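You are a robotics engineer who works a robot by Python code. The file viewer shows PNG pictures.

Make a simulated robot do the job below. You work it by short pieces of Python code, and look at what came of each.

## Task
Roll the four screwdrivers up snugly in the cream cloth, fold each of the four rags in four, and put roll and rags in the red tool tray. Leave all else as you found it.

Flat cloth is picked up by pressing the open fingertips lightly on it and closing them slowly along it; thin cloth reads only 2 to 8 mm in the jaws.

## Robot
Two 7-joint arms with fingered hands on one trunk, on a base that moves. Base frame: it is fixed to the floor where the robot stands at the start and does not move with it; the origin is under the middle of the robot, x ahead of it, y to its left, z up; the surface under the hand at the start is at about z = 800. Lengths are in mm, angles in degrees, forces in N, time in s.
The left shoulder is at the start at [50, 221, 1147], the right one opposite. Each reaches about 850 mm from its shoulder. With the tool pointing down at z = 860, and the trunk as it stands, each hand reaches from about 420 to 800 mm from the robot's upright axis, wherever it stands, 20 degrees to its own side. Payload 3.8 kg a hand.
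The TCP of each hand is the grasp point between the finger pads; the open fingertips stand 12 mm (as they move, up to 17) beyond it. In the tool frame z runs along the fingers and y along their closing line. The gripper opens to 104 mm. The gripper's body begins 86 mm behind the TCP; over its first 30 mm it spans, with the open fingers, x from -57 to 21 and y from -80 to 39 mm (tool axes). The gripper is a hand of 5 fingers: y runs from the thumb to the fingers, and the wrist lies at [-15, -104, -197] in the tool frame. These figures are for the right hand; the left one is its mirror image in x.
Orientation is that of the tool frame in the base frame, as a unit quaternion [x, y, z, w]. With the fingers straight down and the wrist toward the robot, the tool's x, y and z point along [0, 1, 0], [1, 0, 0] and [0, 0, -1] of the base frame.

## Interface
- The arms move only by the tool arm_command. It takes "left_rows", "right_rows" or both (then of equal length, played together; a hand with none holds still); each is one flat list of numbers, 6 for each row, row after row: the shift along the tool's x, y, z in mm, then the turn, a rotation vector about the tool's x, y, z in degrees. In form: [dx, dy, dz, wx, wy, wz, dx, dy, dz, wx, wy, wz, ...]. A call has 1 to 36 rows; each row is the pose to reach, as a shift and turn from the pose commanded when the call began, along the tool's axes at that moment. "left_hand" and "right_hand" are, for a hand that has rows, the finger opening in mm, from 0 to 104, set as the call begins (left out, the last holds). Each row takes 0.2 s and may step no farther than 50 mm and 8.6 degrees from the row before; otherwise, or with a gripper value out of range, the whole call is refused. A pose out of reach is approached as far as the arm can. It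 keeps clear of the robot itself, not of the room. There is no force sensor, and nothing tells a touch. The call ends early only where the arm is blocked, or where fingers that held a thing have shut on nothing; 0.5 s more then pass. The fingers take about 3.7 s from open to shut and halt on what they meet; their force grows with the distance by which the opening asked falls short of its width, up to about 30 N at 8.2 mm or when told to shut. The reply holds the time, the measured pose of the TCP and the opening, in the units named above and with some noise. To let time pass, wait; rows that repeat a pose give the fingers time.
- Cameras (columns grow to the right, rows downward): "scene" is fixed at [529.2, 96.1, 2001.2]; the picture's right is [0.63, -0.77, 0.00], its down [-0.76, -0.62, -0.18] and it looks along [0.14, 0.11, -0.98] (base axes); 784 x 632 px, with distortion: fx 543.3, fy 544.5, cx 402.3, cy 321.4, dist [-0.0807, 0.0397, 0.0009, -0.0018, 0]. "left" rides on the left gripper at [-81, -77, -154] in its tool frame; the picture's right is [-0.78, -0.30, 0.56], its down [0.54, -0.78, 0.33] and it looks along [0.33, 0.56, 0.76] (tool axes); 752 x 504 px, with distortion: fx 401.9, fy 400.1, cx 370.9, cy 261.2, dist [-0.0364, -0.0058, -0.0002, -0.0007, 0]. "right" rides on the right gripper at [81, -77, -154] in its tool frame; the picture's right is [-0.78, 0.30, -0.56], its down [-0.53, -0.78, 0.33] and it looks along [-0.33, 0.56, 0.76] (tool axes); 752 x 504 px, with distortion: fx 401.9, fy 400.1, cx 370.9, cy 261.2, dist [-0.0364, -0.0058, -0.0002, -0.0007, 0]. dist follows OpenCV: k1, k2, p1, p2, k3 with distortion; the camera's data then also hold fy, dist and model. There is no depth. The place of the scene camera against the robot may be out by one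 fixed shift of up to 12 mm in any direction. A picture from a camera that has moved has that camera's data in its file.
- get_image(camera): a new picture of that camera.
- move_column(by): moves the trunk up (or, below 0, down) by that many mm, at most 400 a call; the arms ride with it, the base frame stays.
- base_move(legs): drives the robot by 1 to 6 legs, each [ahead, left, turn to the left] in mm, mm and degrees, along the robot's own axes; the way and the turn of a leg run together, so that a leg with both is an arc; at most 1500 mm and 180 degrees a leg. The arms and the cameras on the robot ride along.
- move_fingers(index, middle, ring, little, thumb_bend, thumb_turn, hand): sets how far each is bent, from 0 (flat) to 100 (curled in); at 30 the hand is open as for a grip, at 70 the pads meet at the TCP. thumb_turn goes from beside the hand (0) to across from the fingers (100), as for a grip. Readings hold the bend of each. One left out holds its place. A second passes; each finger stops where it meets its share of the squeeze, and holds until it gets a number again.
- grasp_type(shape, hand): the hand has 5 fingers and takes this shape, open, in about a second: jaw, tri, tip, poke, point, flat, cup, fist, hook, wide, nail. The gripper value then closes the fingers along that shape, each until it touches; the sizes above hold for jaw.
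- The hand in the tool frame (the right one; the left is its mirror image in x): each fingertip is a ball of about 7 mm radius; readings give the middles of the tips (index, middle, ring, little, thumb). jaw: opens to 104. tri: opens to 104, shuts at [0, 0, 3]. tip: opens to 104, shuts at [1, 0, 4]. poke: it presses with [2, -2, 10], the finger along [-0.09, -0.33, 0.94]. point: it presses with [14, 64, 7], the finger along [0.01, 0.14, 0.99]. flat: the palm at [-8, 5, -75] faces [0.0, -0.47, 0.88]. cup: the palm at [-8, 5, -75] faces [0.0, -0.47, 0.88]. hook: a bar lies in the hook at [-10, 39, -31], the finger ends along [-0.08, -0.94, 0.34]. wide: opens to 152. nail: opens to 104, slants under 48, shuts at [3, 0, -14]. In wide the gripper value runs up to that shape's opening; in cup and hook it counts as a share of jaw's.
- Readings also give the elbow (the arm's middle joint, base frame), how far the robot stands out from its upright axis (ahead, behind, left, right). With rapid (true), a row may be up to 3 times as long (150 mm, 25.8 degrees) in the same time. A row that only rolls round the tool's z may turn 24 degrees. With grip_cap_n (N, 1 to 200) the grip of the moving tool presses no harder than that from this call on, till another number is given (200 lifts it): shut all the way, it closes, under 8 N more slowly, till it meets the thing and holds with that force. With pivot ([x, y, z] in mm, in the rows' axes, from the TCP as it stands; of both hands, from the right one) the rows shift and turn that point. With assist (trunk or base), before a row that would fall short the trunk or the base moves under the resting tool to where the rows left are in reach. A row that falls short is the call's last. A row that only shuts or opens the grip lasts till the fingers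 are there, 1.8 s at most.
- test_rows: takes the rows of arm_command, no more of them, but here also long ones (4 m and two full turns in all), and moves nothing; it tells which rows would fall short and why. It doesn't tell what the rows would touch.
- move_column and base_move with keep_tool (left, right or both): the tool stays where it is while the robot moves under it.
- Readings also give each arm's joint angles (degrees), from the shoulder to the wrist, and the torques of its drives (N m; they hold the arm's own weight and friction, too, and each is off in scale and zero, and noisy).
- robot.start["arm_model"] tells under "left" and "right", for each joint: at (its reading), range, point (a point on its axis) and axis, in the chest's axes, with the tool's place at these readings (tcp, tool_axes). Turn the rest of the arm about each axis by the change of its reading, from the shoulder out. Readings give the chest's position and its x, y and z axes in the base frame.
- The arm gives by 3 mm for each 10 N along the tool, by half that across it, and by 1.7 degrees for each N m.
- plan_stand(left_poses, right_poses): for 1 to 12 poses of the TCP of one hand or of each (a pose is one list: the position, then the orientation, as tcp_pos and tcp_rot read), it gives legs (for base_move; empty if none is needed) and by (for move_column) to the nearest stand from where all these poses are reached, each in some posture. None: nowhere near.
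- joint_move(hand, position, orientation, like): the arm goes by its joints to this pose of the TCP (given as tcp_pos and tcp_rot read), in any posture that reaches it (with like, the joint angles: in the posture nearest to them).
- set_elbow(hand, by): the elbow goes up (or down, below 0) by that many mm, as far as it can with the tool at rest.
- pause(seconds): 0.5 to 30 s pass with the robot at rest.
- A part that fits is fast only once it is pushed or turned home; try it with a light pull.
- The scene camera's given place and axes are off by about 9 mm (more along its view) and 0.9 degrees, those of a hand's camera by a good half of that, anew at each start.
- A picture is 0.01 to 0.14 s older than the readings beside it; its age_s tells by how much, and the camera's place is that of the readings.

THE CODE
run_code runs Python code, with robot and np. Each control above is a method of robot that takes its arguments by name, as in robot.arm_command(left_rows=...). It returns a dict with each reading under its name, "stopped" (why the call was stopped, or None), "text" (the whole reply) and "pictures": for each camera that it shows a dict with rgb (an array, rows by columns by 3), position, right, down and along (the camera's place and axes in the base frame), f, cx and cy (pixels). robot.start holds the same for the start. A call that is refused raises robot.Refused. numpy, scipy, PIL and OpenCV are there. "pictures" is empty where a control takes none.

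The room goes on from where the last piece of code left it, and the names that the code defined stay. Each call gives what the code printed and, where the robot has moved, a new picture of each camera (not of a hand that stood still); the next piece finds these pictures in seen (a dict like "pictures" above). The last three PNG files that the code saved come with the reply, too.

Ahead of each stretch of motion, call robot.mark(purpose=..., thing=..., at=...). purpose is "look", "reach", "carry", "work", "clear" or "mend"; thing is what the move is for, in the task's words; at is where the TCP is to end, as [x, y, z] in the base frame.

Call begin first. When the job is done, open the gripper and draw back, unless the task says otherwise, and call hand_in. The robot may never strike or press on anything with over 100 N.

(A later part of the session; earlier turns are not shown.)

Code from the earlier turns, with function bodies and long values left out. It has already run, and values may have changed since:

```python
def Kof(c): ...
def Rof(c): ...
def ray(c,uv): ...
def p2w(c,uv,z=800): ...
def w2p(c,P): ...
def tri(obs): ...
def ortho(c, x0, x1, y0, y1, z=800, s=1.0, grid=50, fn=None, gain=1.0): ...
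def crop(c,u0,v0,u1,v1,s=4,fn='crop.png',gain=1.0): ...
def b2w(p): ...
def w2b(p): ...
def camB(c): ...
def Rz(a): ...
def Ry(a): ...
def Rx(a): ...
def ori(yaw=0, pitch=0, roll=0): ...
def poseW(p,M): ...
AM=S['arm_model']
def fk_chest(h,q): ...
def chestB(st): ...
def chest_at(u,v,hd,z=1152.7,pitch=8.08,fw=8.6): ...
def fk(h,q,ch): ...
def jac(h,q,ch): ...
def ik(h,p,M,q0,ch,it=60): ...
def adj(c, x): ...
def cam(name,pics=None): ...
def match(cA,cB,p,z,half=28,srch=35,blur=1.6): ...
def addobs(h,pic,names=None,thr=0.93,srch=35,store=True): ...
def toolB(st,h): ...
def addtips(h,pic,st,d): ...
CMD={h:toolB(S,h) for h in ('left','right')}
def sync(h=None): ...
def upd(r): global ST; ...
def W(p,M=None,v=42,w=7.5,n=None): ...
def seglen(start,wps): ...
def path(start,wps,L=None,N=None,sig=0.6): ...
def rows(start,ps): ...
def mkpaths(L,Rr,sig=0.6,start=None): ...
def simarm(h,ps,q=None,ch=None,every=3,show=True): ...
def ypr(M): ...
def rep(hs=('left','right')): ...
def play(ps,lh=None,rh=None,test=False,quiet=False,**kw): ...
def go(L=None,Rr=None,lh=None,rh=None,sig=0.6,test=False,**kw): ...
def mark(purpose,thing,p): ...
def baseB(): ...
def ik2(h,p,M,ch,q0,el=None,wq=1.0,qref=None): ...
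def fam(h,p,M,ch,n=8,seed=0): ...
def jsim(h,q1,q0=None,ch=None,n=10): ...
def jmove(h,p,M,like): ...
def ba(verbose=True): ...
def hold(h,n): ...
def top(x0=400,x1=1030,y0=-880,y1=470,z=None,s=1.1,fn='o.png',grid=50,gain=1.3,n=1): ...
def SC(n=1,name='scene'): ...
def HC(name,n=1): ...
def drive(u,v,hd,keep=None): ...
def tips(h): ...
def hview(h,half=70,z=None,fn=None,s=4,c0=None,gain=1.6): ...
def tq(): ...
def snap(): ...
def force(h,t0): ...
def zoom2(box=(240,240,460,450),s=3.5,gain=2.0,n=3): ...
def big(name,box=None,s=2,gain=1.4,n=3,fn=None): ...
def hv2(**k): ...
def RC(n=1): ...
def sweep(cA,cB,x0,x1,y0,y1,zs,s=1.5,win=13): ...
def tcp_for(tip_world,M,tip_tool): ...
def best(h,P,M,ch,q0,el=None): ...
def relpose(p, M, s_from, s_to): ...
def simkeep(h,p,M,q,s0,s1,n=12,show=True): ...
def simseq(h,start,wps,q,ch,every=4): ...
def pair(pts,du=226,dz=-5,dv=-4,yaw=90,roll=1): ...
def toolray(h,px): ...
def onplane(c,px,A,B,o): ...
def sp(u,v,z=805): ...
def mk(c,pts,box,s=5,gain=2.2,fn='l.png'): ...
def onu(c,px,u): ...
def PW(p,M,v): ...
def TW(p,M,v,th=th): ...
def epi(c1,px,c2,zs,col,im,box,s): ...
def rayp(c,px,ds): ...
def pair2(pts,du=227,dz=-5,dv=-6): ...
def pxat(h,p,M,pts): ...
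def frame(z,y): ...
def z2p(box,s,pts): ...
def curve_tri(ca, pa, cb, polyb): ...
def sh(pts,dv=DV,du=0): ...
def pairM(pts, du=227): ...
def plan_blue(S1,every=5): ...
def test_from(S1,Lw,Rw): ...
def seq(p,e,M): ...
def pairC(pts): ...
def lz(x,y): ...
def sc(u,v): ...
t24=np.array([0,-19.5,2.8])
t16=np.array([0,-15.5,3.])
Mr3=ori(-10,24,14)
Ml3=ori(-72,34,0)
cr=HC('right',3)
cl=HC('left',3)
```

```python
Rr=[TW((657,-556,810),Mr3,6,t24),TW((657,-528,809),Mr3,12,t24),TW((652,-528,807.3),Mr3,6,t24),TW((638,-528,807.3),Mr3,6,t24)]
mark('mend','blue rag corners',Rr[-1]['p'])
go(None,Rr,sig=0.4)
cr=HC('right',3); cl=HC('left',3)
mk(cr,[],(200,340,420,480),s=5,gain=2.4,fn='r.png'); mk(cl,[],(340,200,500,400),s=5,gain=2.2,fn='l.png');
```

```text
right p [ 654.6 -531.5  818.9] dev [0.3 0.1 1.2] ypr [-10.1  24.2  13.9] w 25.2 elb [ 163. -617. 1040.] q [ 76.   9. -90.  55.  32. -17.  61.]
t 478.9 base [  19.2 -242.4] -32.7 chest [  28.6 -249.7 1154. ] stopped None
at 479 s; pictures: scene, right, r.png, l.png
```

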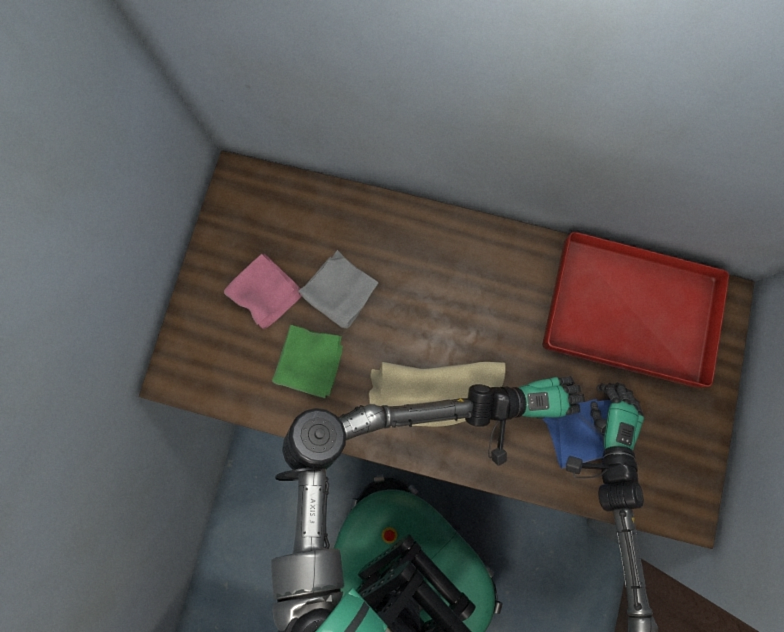

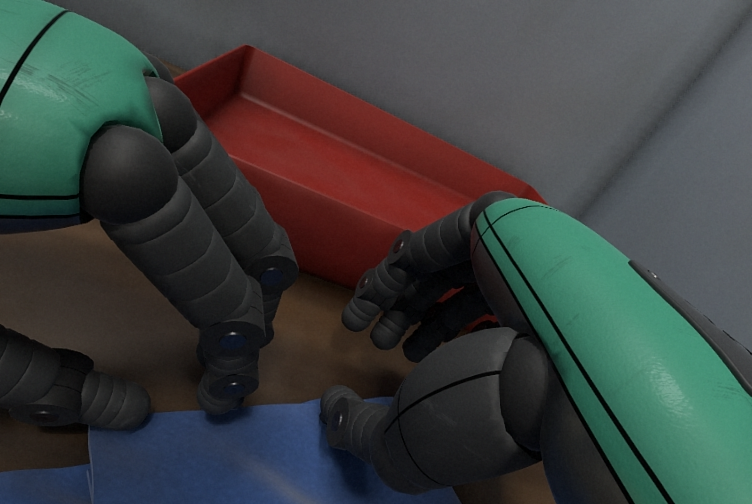

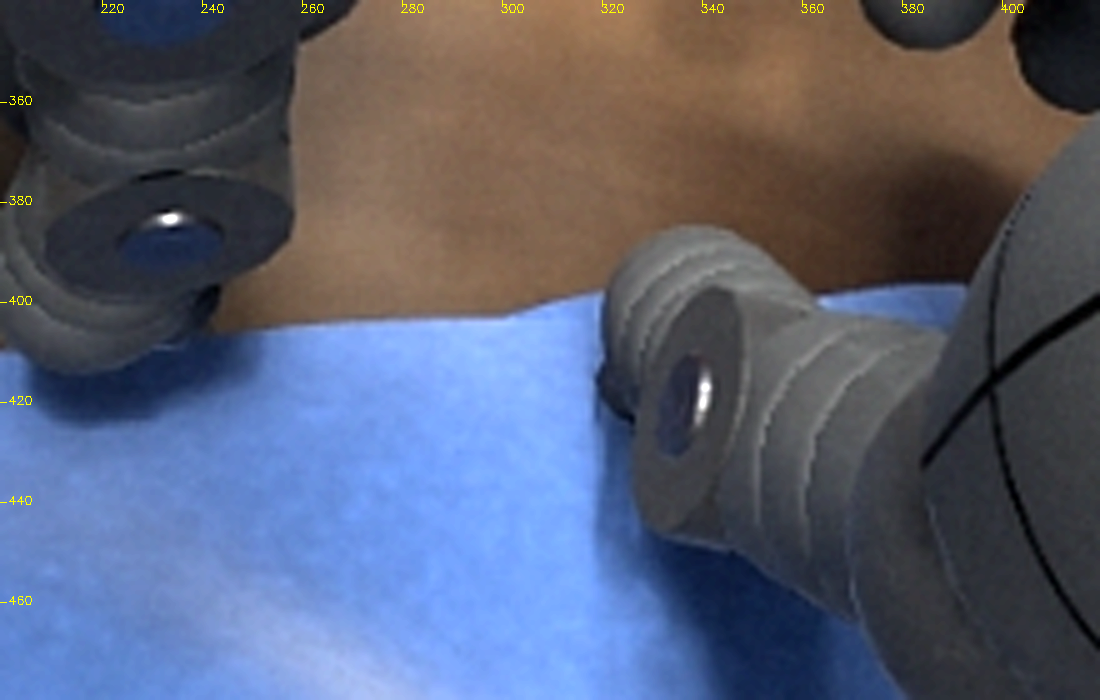

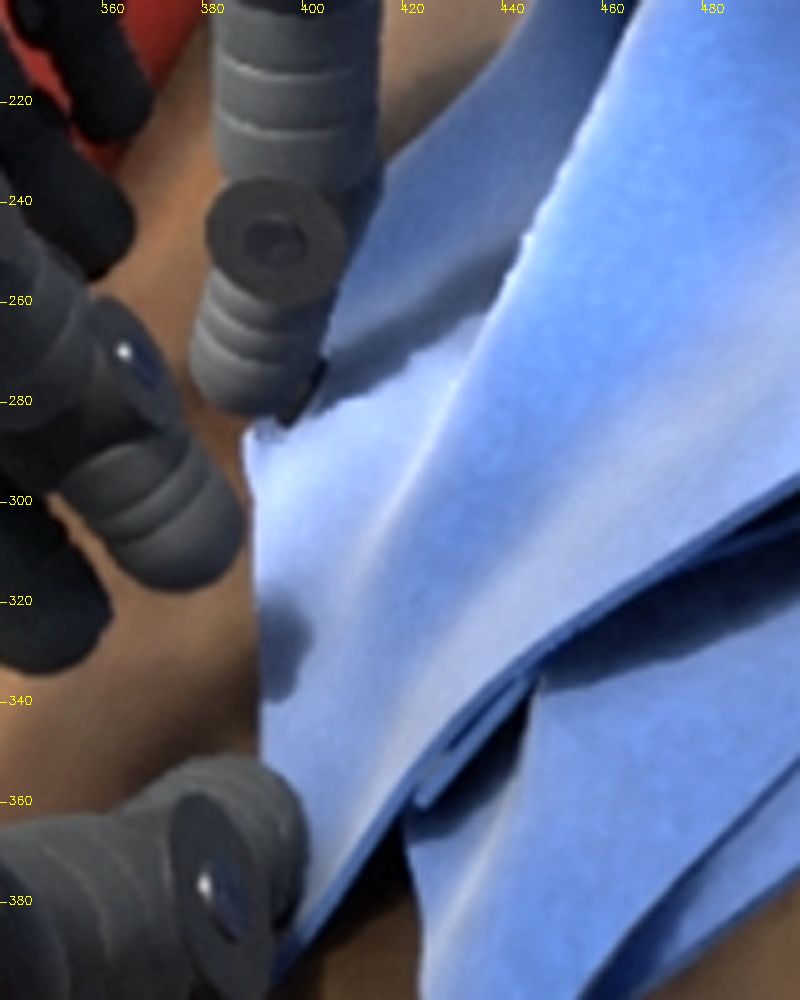

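```python
Rr=[TW((645,-532,812),Mr3,6,t24),TW((659,-549,812),Mr3,12,t24),TW((659,-551,802.5),Mr3,6,t24),TW((633,-552,802.5),Mr3,8,t24)]
go(None,Rr,sig=0.4)
cr=HC('right',3); cl=HC('left',3)
mk(cr,[],(160,330,440,500),s=4,gain=2.4,fn='r.png'); mk(cl,[],(340,120,560,400),s=3.6,gain=2.2,fn='l.png');
```

```text
right p [ 649.7 -555.4  813.4] dev [0.3 0.2 0.5] ypr [-10.   24.2  14.2] w 25.2 elb [ 158. -625. 1043.] q [ 77.  10. -92.  53.  39. -14.  55.]
t 482.0 base [  19.2 -242.4] -32.7 chest [  28.5 -249.7 1153.9] stopped None
at 482 s; pictures: scene, right, r.png, l.png
```

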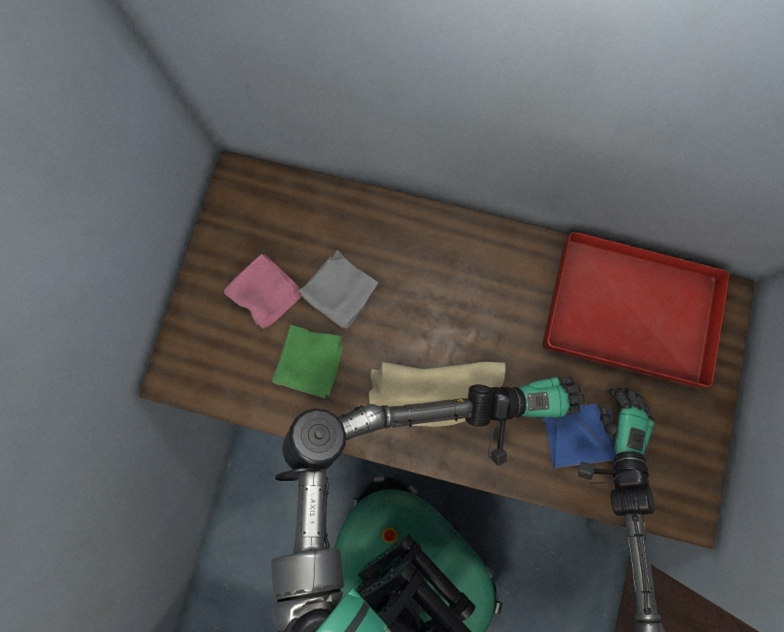

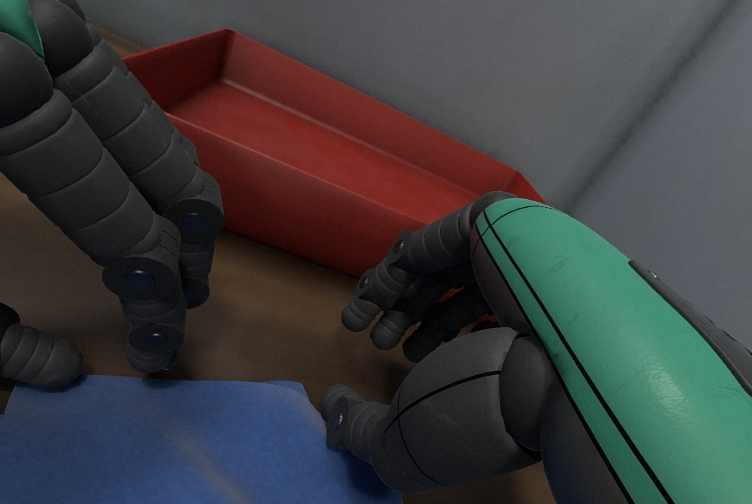

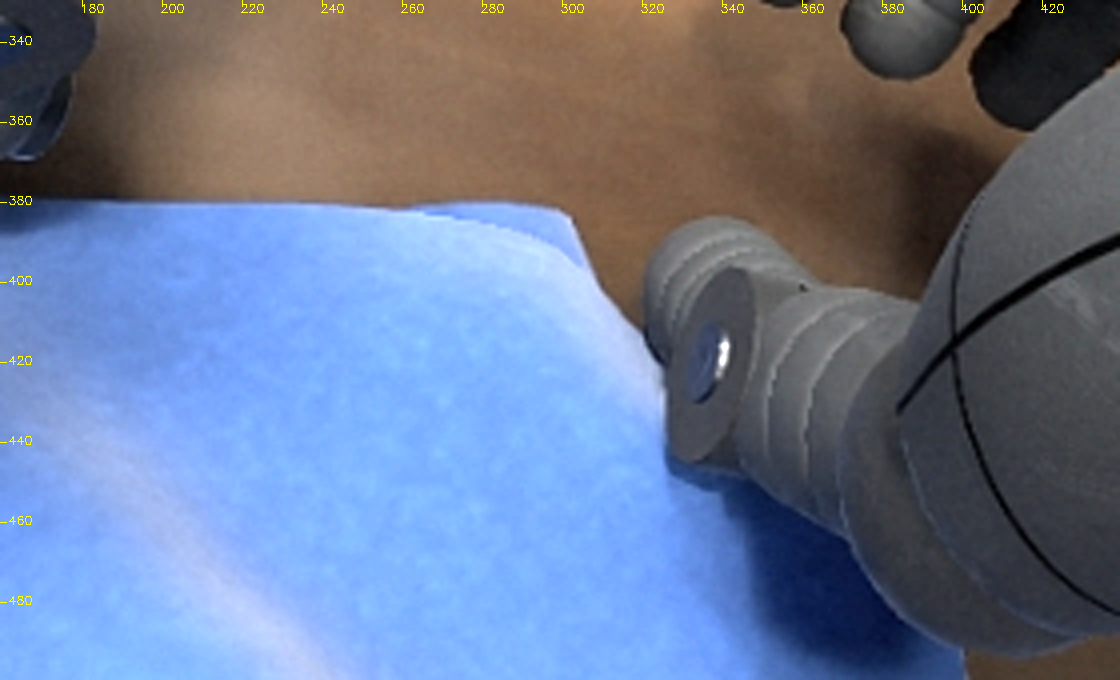

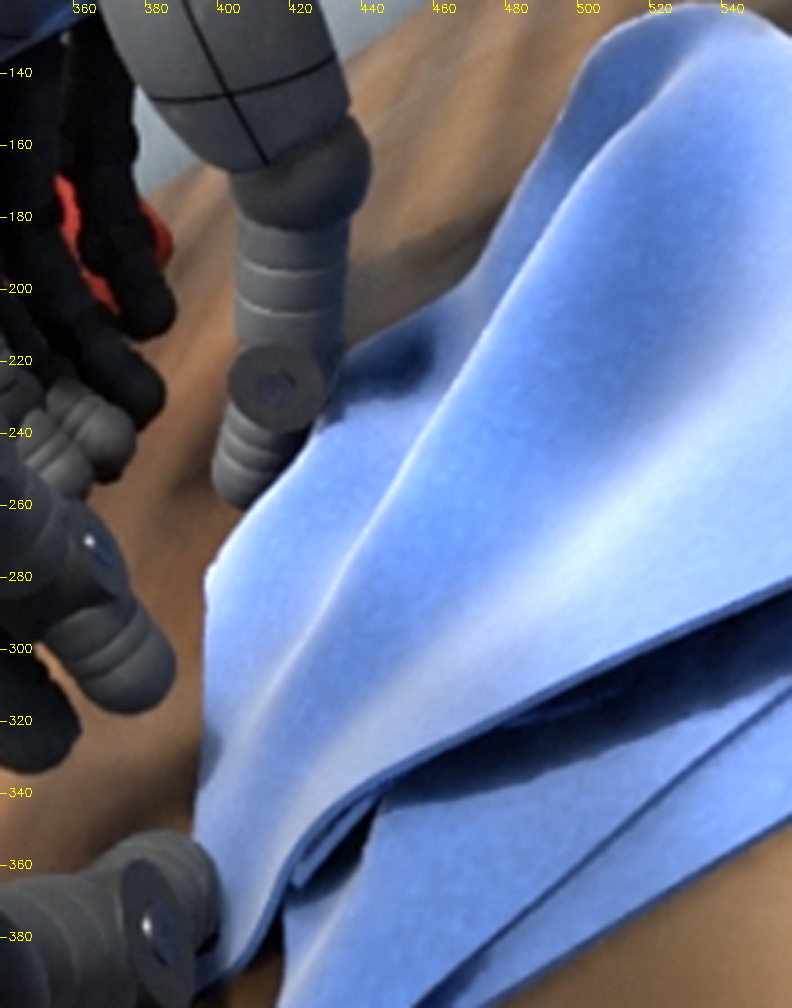

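```python
for z in (798,800,804): print('R',z,p2w(cr,np.array([[262,381],[285,380],[301,383],[307,397],[285,387],[320,412],[399,492]],float),z).round(1)[:,:2].tolist())
top(470,690,-660,-420,s=4.2,fn='o.png',n=4,grid=20,gain=1.6); mk(cr,[],(240,360,360,450),s=9,gain=1.8,fn='r.png'); big('left',s=1.4,gain=2,fn='l.png')
```

```text
R 798 [[635.4, -518.9], [638.9, -528.3], [639.5, -535.3], [633.4, -538.6], [635.5, -528.7], [628.0, -544.8], [601.7, -579.2]]
R 800 [[633.9, -518.6], [637.3, -527.8], [638.0, -534.8], [632.0, -538.0], [634.0, -528.3], [626.5, -544.1], [600.7, -578.0]]
R 804 [[630.9, -517.9], [634.2, -526.9], [634.8, -533.6], [629.0, -536.8], [630.9, -527.3], [623.7, -542.7], [598.6, -575.6]]
at 482 s; pictures: o.png, r.png, l.png
```

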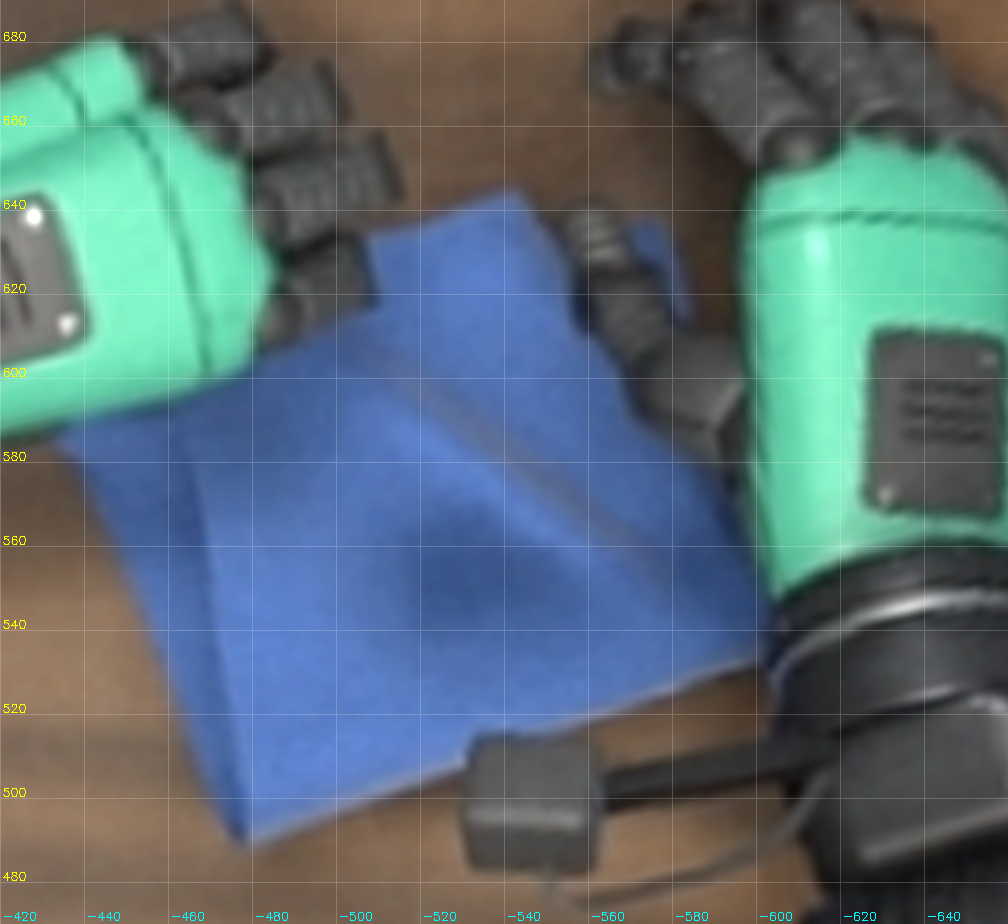

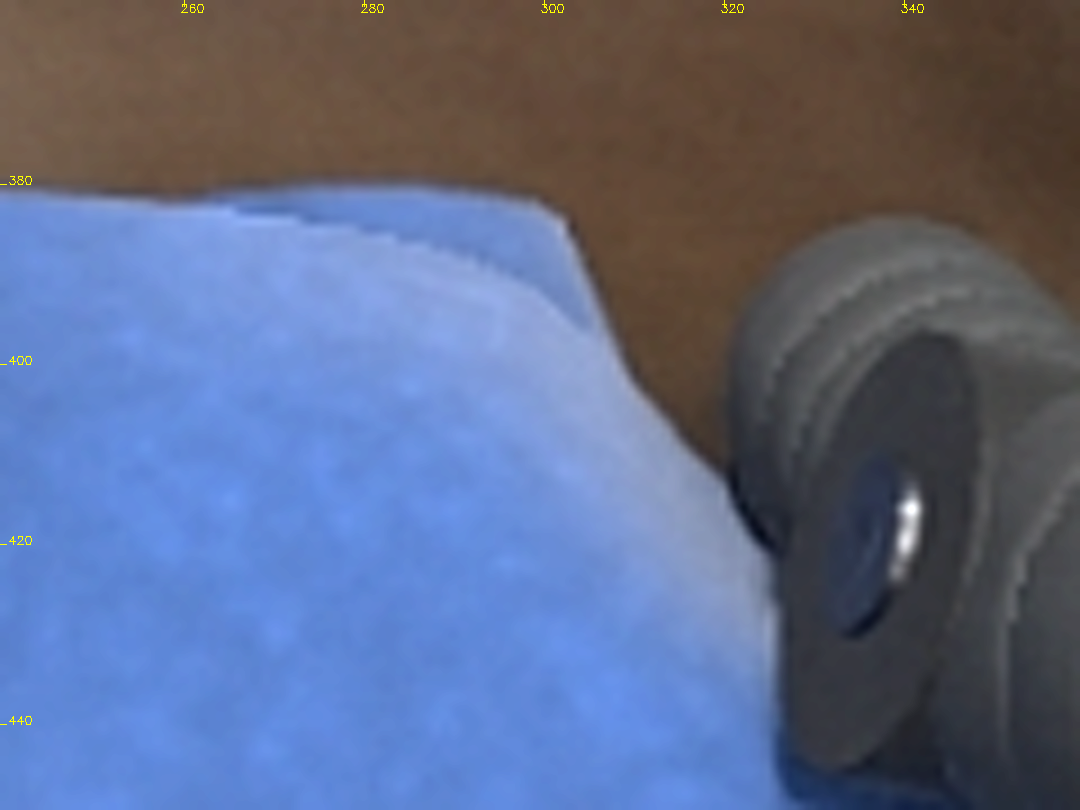

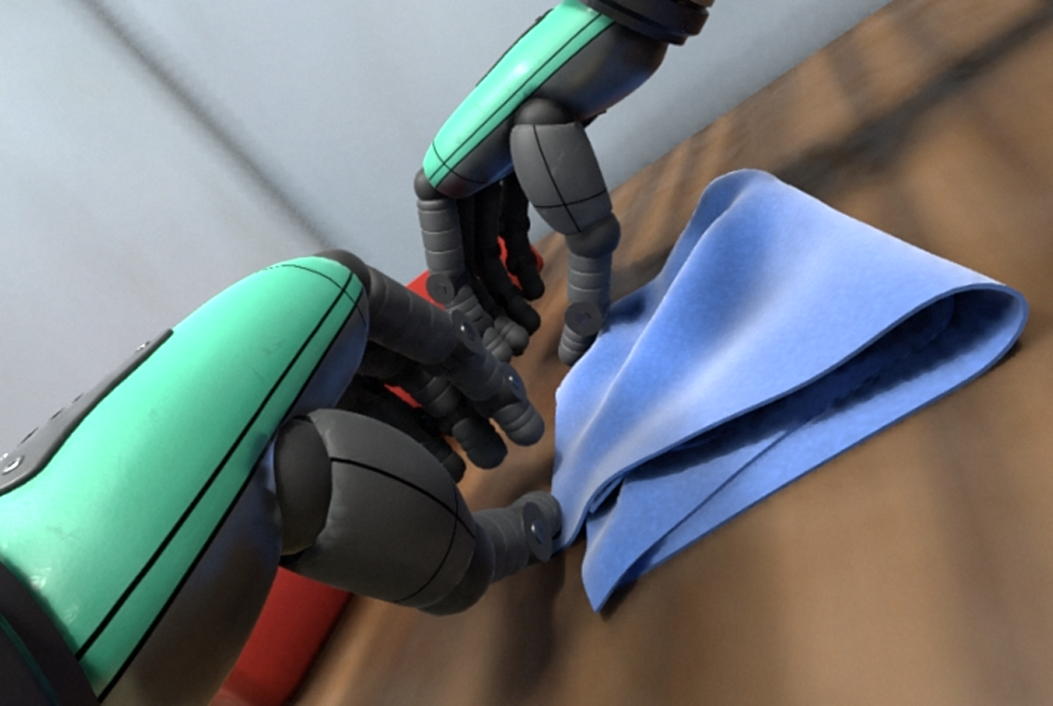

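```python
Rr=[TW((635,-550,808),Mr3,4,t24),TW((633,-531.5,808),Mr3,6,t24),TW((632.5,-531,800.5),Mr3,4,t24)]
go(None,Rr,sig=0.3); print(tips('right')[4])
cr=HC('right',3)
mk(cr,[],(200,340,420,480),s=5,gain=2.2,fn='r.png'); cl=HC('left',3); mk(cl,[],(340,120,560,400),s=3.6,gain=2.2,fn='l.png');
```

```text
right p [ 648.7 -534.   814.1] dev [-0.2  0.6  3.2] ypr [-9.9 24.2 14.4] w 25.0 elb [ 157. -620. 1032.] q [ 74.  10. -88.  55.  33. -17.  57.]
t 483.9 base [  19.2 -242.4] -32.7 chest [  27.8 -249.3 1154.1] stopped None
[ 634.  -531.   805.4]
at 484 s; pictures: scene, right, r.png, l.png
```

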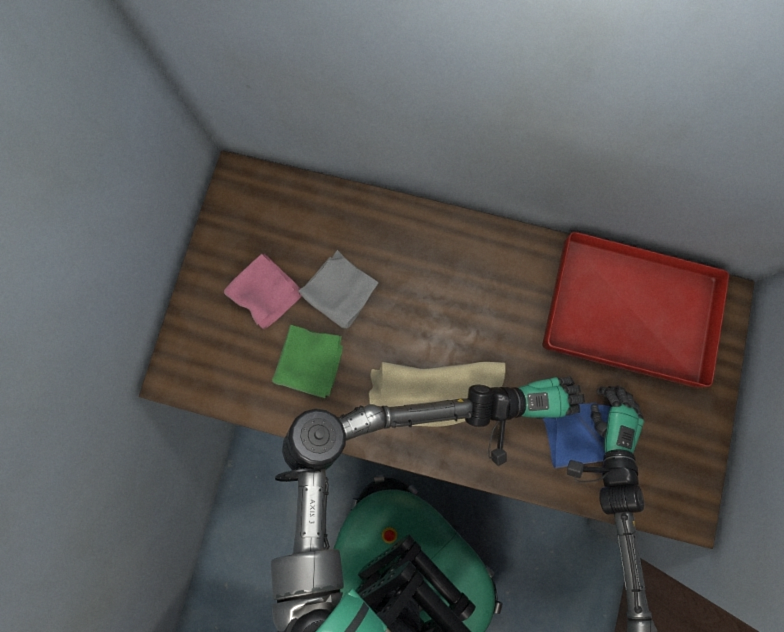

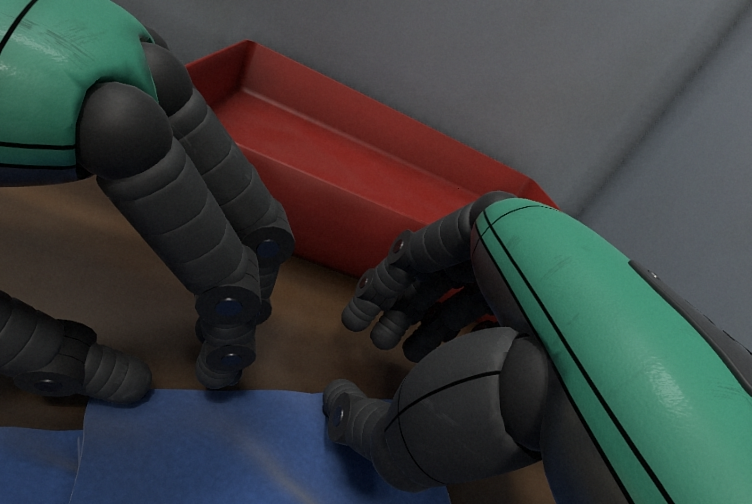

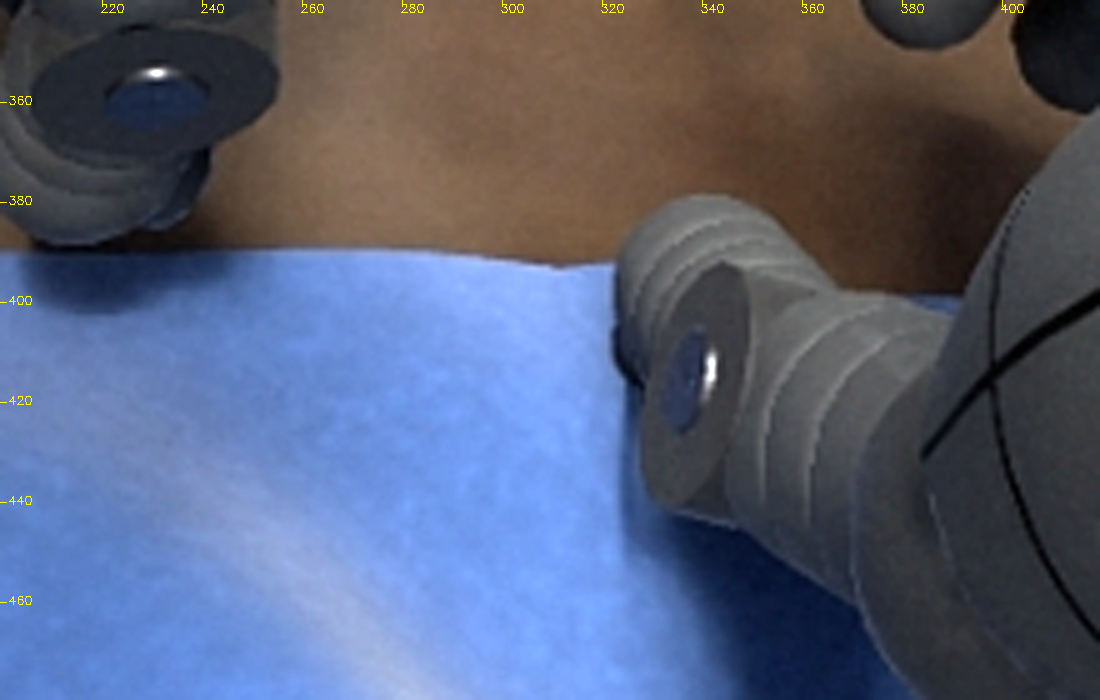

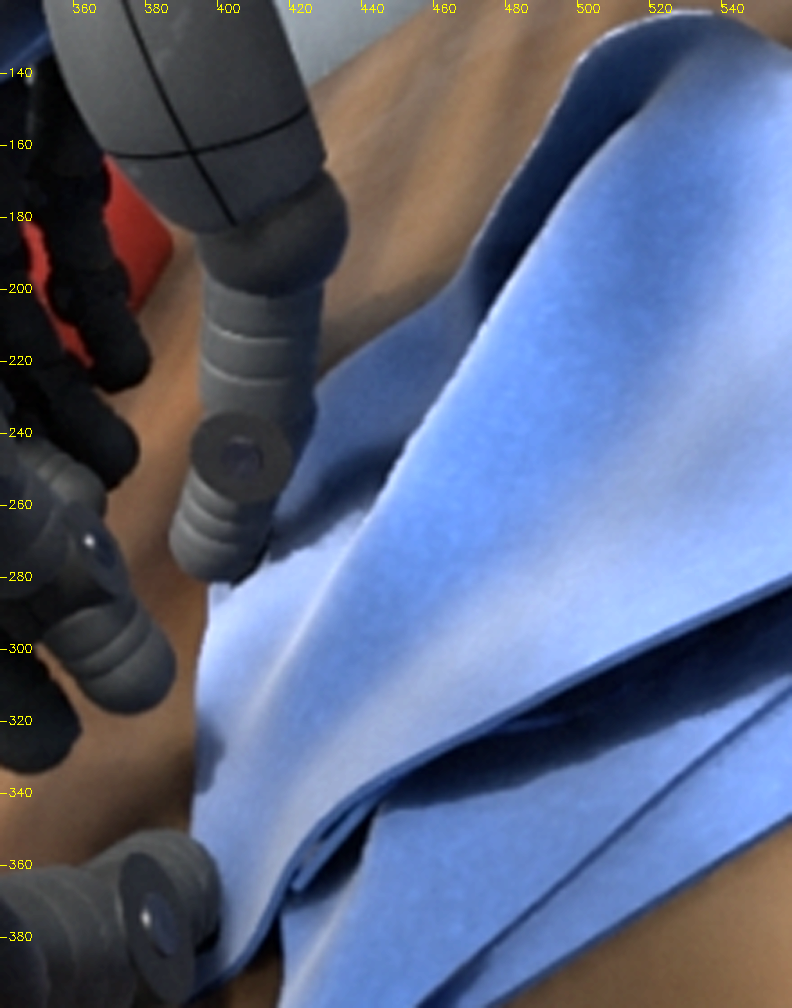

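```python
go([TW((616,-437,804.8),Ml3,6,t16)],None,sig=0.4)
cr=HC('right',3); cl=HC('left',3)
mk(cr,[],(0,330,480,504),s=2.4,gain=2.4,fn='r.png'); mk(cl,[],(330,100,752,504),s=2.5,gain=2.2,fn='l.png');
top(470,690,-660,-400,s=4.,fn='o.png',n=3,grid=20,gain=1.6)
```

```text
left p [ 619.1 -449.4  819.2] dev [-0.4 -1.7  3.2] ypr [-72.3  34.2   0.2] w 19.2 elb [ 443.   14. 1059.] q [ 69.  56. -89.  90.  45.   5.  27.]
t 485.2 base [  19.2 -242.4] -32.7 chest [  28.1 -249.5 1154. ] stopped None
at 485 s; pictures: scene, left, r.png, l.png, o.png
```

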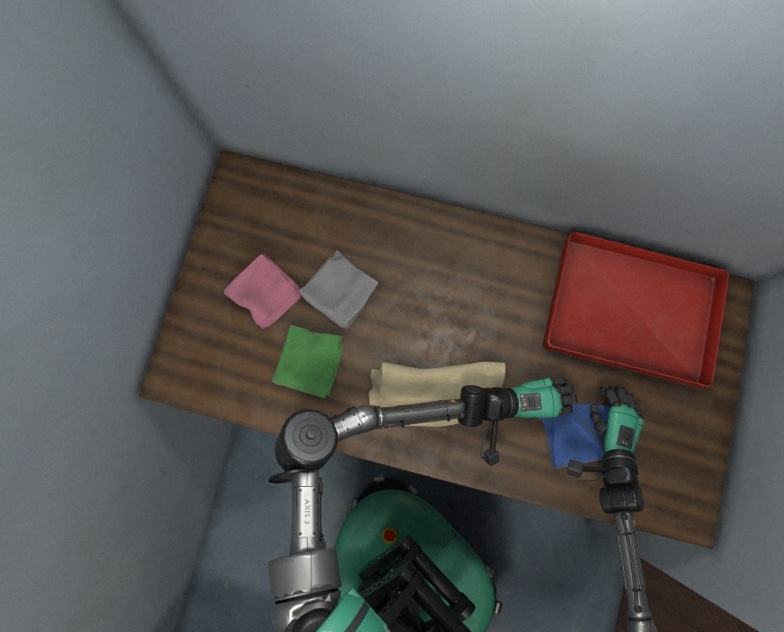

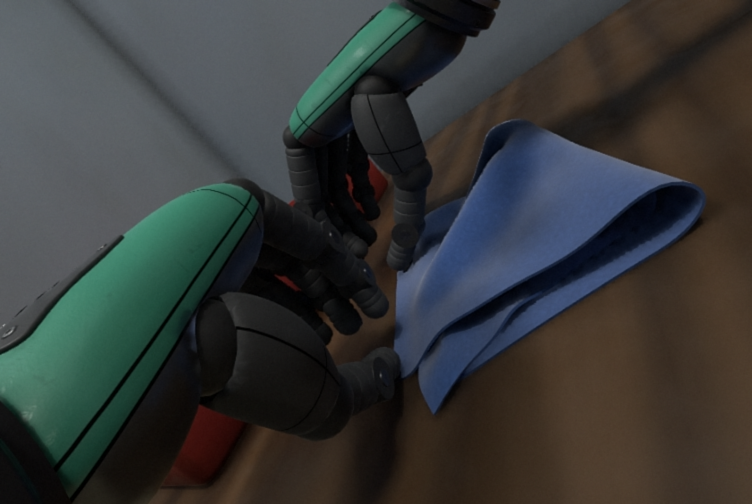

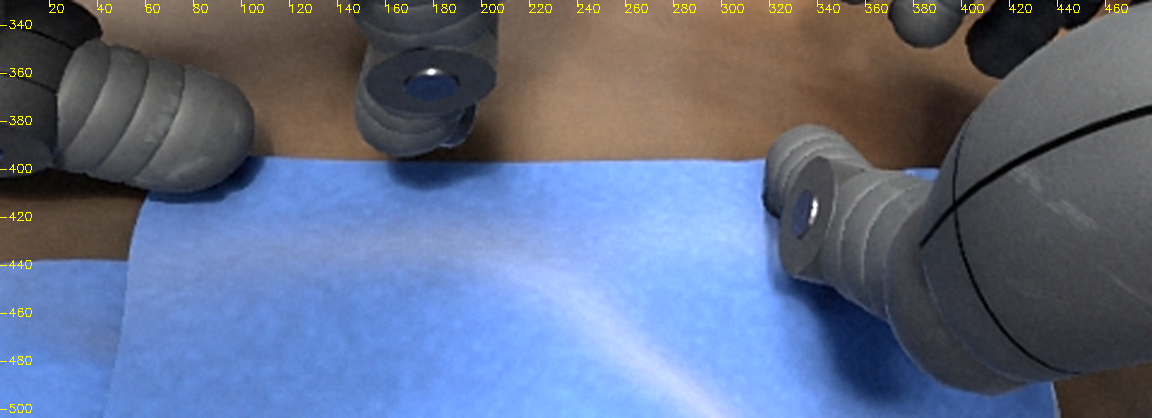

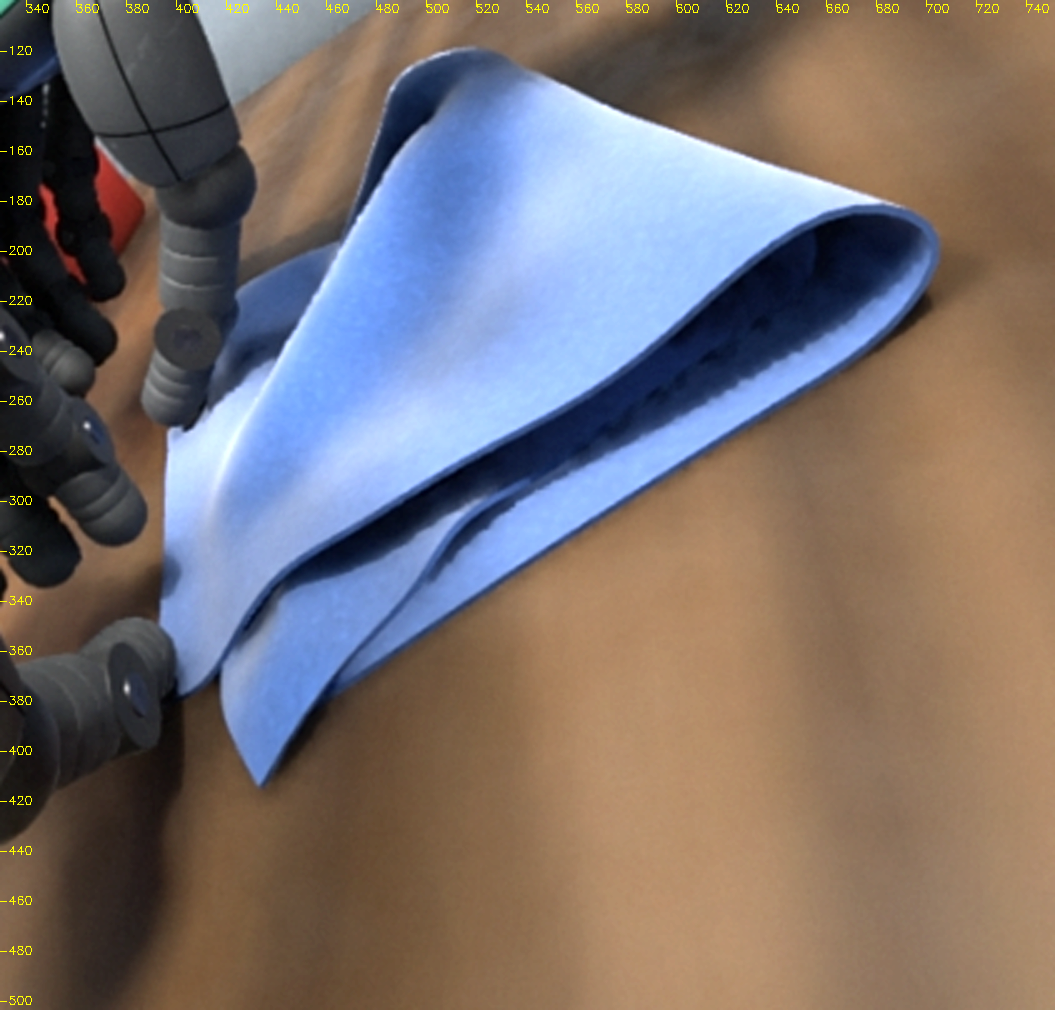

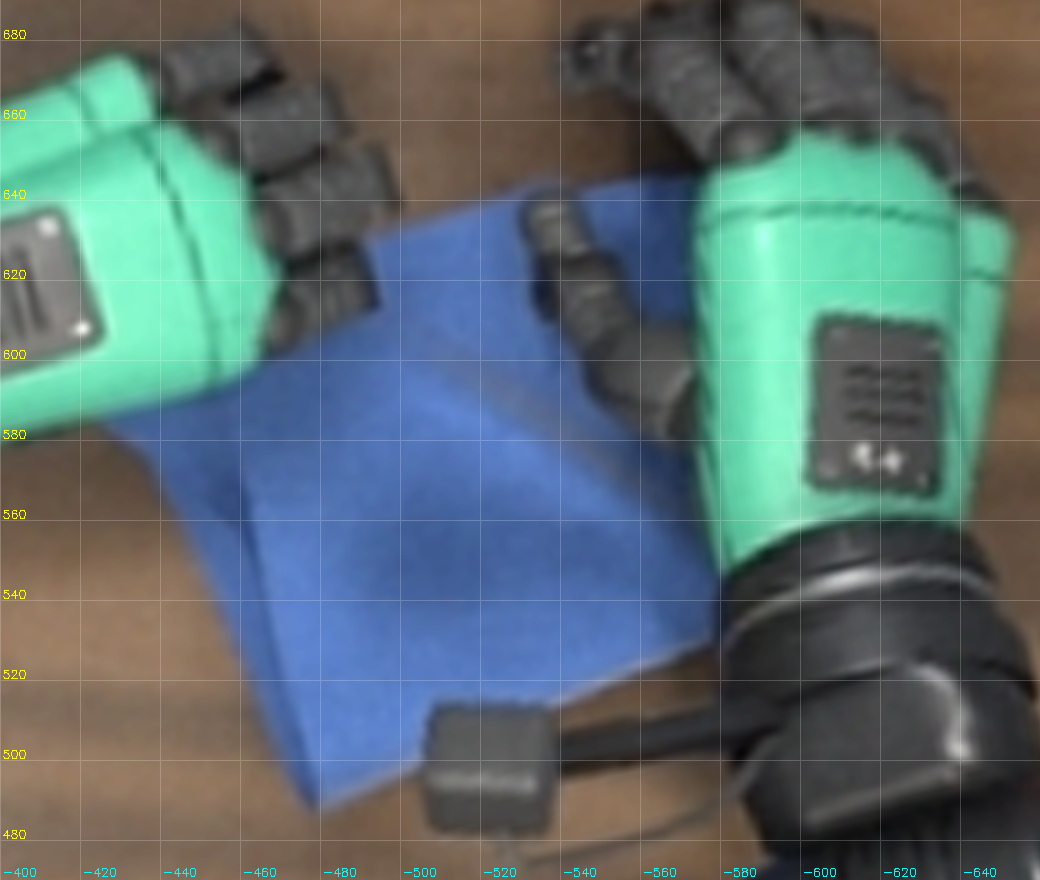

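```python
print(p2w(cl,np.array([[399,378],[393,345],[417,368],[433,414]],float),801).round(1), tips('left')[4])
go([TW((616,-438,815),Ml3,6,t16),TW((622,-452,815),Ml3,10,t16),TW((622,-452,805.3),Ml3,5,t16)],None,sig=0.3,quiet=True)
go([TW((616,-433,805.3),Ml3,6,t16)],[TW((626.5,-512,800.8),Mr3,6,t24)],sig=0.4)
cr=HC('right',3); cl=HC('left',3)
mk(cr,[],(0,330,480,504),s=2.4,gain=2.4,fn='r.png'); mk(cl,[],(330,100,752,504),s=2.5,gain=2.2,fn='l.png');
top(470,690,-660,-400,s=4.,fn='o.png',n=3,grid=20,gain=1.6)
```

```text
[[ 613.2 -437.2  801. ]
 [ 624.7 -460.4  801. ]
 [ 603.8 -440.2  801. ]
 [ 589.5 -415.   801. ]] [ 614.2 -439.   808.6]
left p [ 618.4 -444.8  820. ] dev [-1.1 -1.2  3.5] ypr [-72.1  34.2   0. ] w 15.5 elb [ 442.   17. 1061.] q [ 70.  57. -90.  90.  45.   5.  28.]
right p [ 643.8 -516.2  816.2] dev [ 0.9 -0.7  5. ] ypr [-9.9 24.3 14.3] w 25.5 elb [ 152. -619. 1023.] q [ 72.  10. -84.  60.  27. -21.  60.]
t 488.4 base [  19.2 -242.4] -32.7 chest [  27.9 -249.6 1154.1] stopped None
at 488 s; pictures: scene, right, left, r.png, l.png, o.png
```

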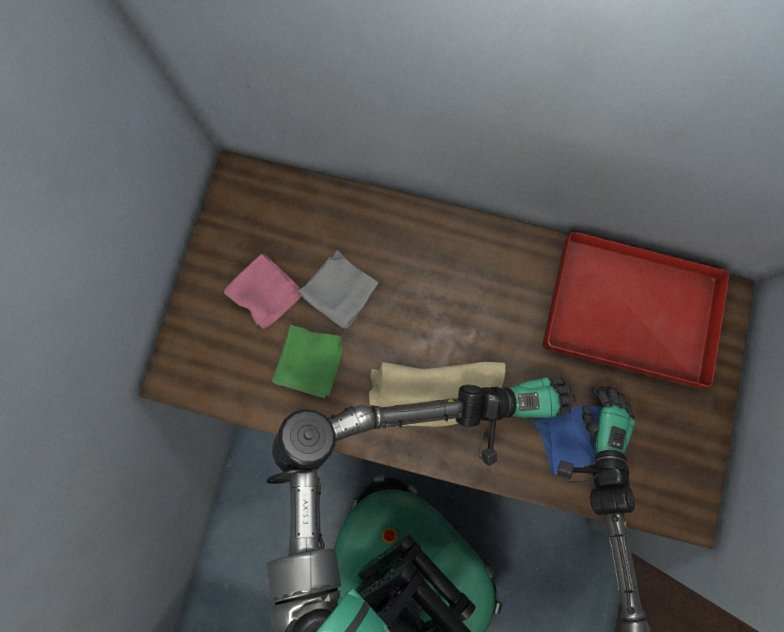

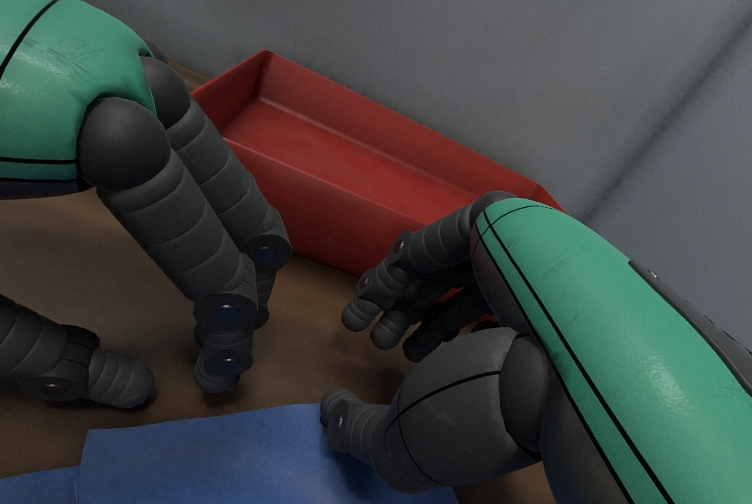

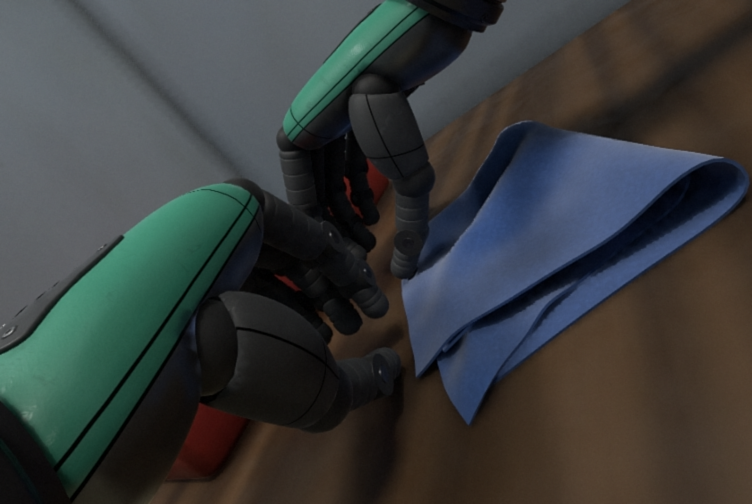

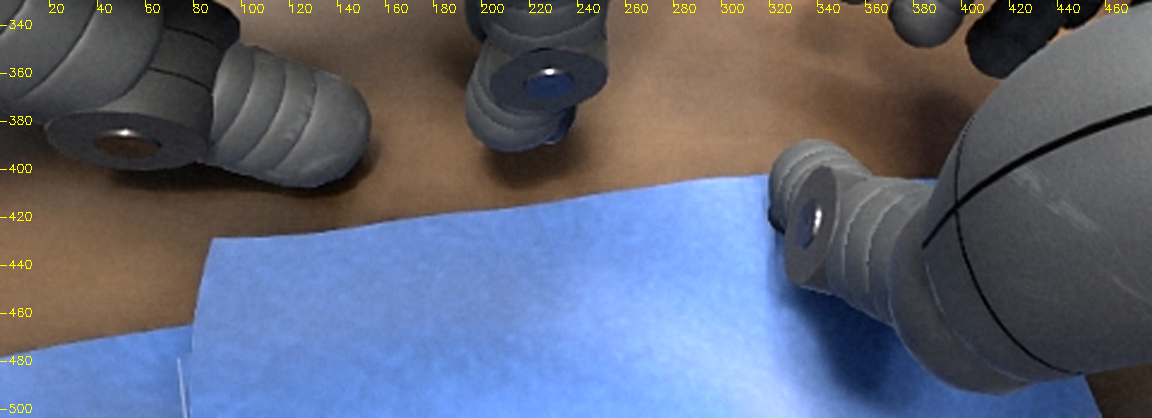

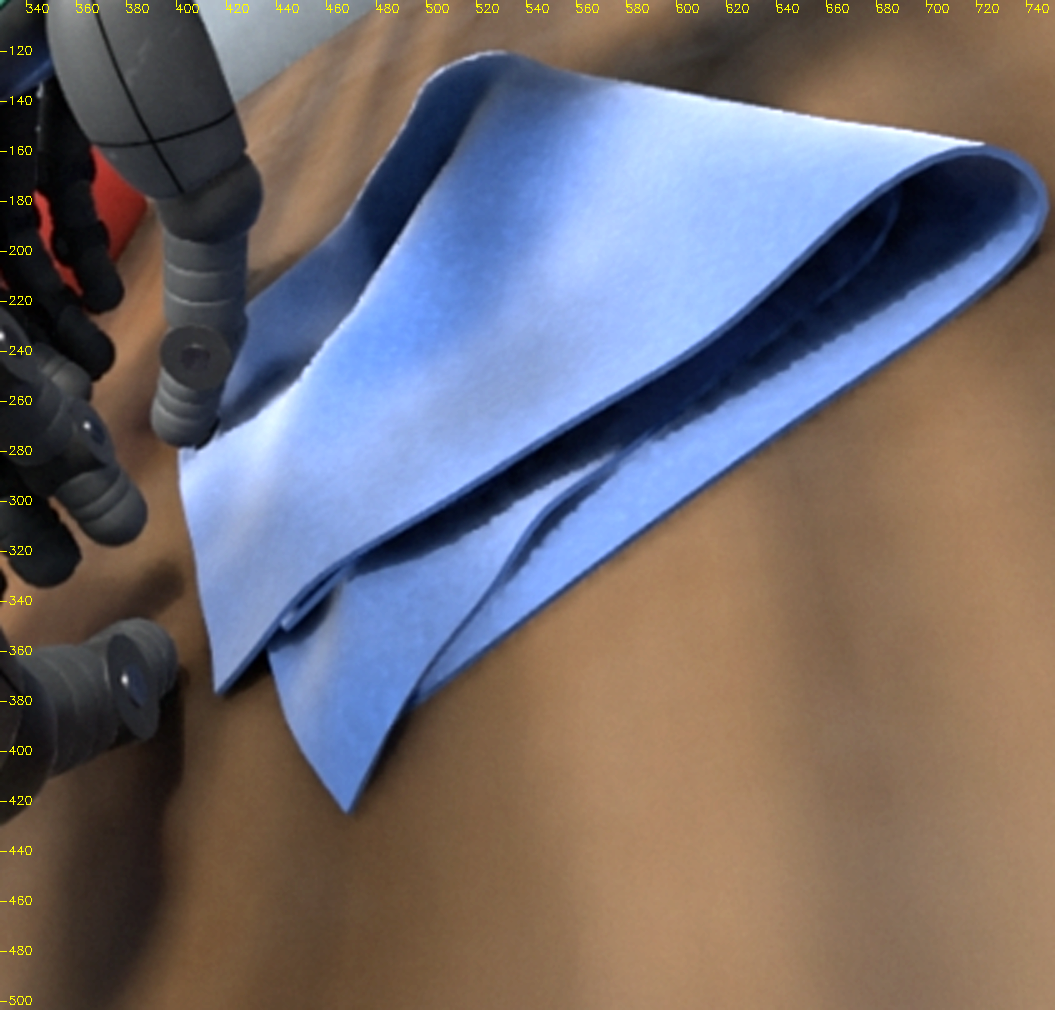

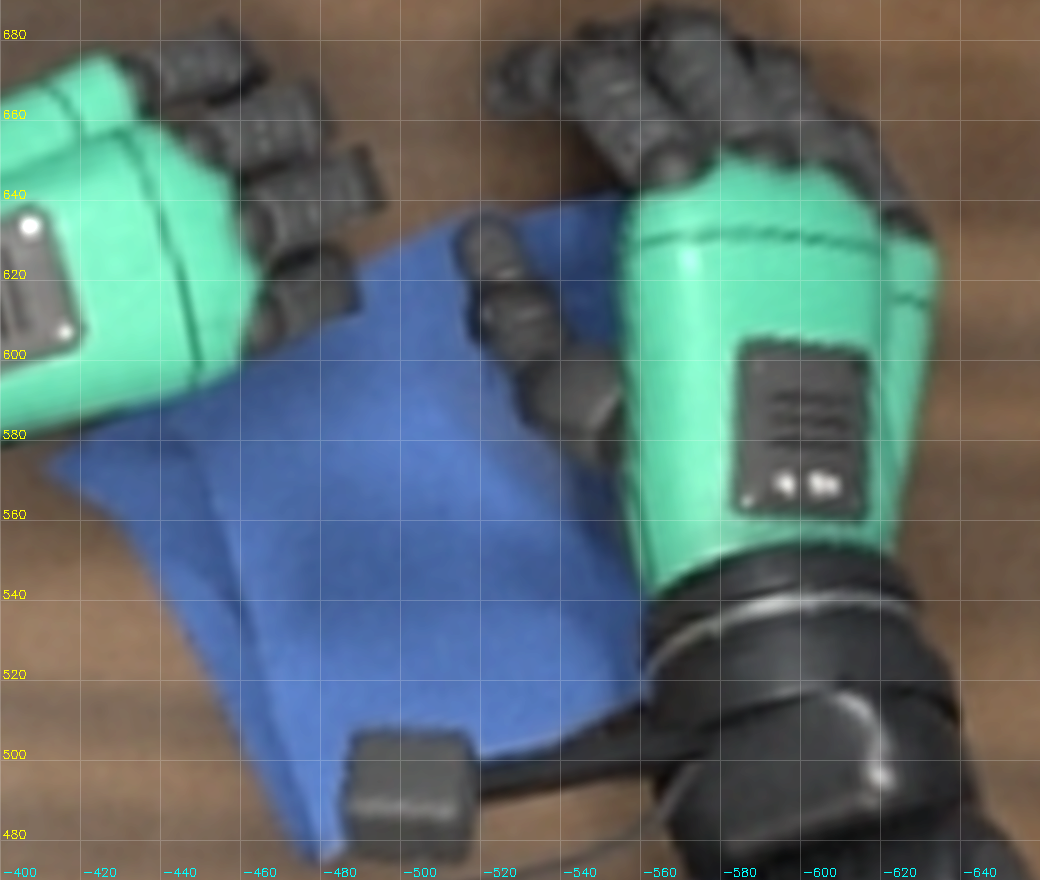

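```python
rep(); print(CMD); print(baseB())
top(380,1030,-860,450,s=1.2,n=4)
print(AM['right']['range'],AM['left']['range'])
```

```text
left p [ 618.4 -444.8  820. ] dev [-1.1 -1.2  3.5] ypr [-72.1  34.2   0. ] w 15.5 elb [ 442.   17. 1061.] q [ 70.  57. -90.  90.  45.   5.  28.]
right p [ 643.8 -516.2  816.2] dev [ 0.9 -0.7  5. ] ypr [-9.9 24.3 14.3] w 25.5 elb [ 152. -619. 1023.] q [ 72.  10. -84.  60.  27. -21.  60.]
t 488.4 base [  19.2 -242.4] -32.7 chest [  27.9 -249.6 1154.1] stopped None
{'left': (array([ 619.5, -443.6,  816.5]), array([[ 1. ,  0.3,  0.2],
       [ 0.3, -0.8, -0.5],
       [ 0. ,  0.6, -0.8]])), 'right': (array([ 642.8, -515.6,  811.2]), array([[ 0.1,  0.9,  0.4],
       [ 1. , -0.2,  0.2],
       [ 0.2,  0.4, -0.9]]))}
[  18.7 -243.7  -32.8]
[[-66.0, 170.0], [-23.0, 147.0], [-147.0, 147.0], [2.0, 144.0], [-164.0, 164.0], [-115.0, 115.0], [-172.0, 172.0]] [[-66.0, 170.0], [-23.0, 147.0], [-147.0, 147.0], [2.0, 144.0], [-164.0, 164.0], [-115.0, 115.0], [-172.0, 172.0]]
at 488 s; pictures: o.png
```

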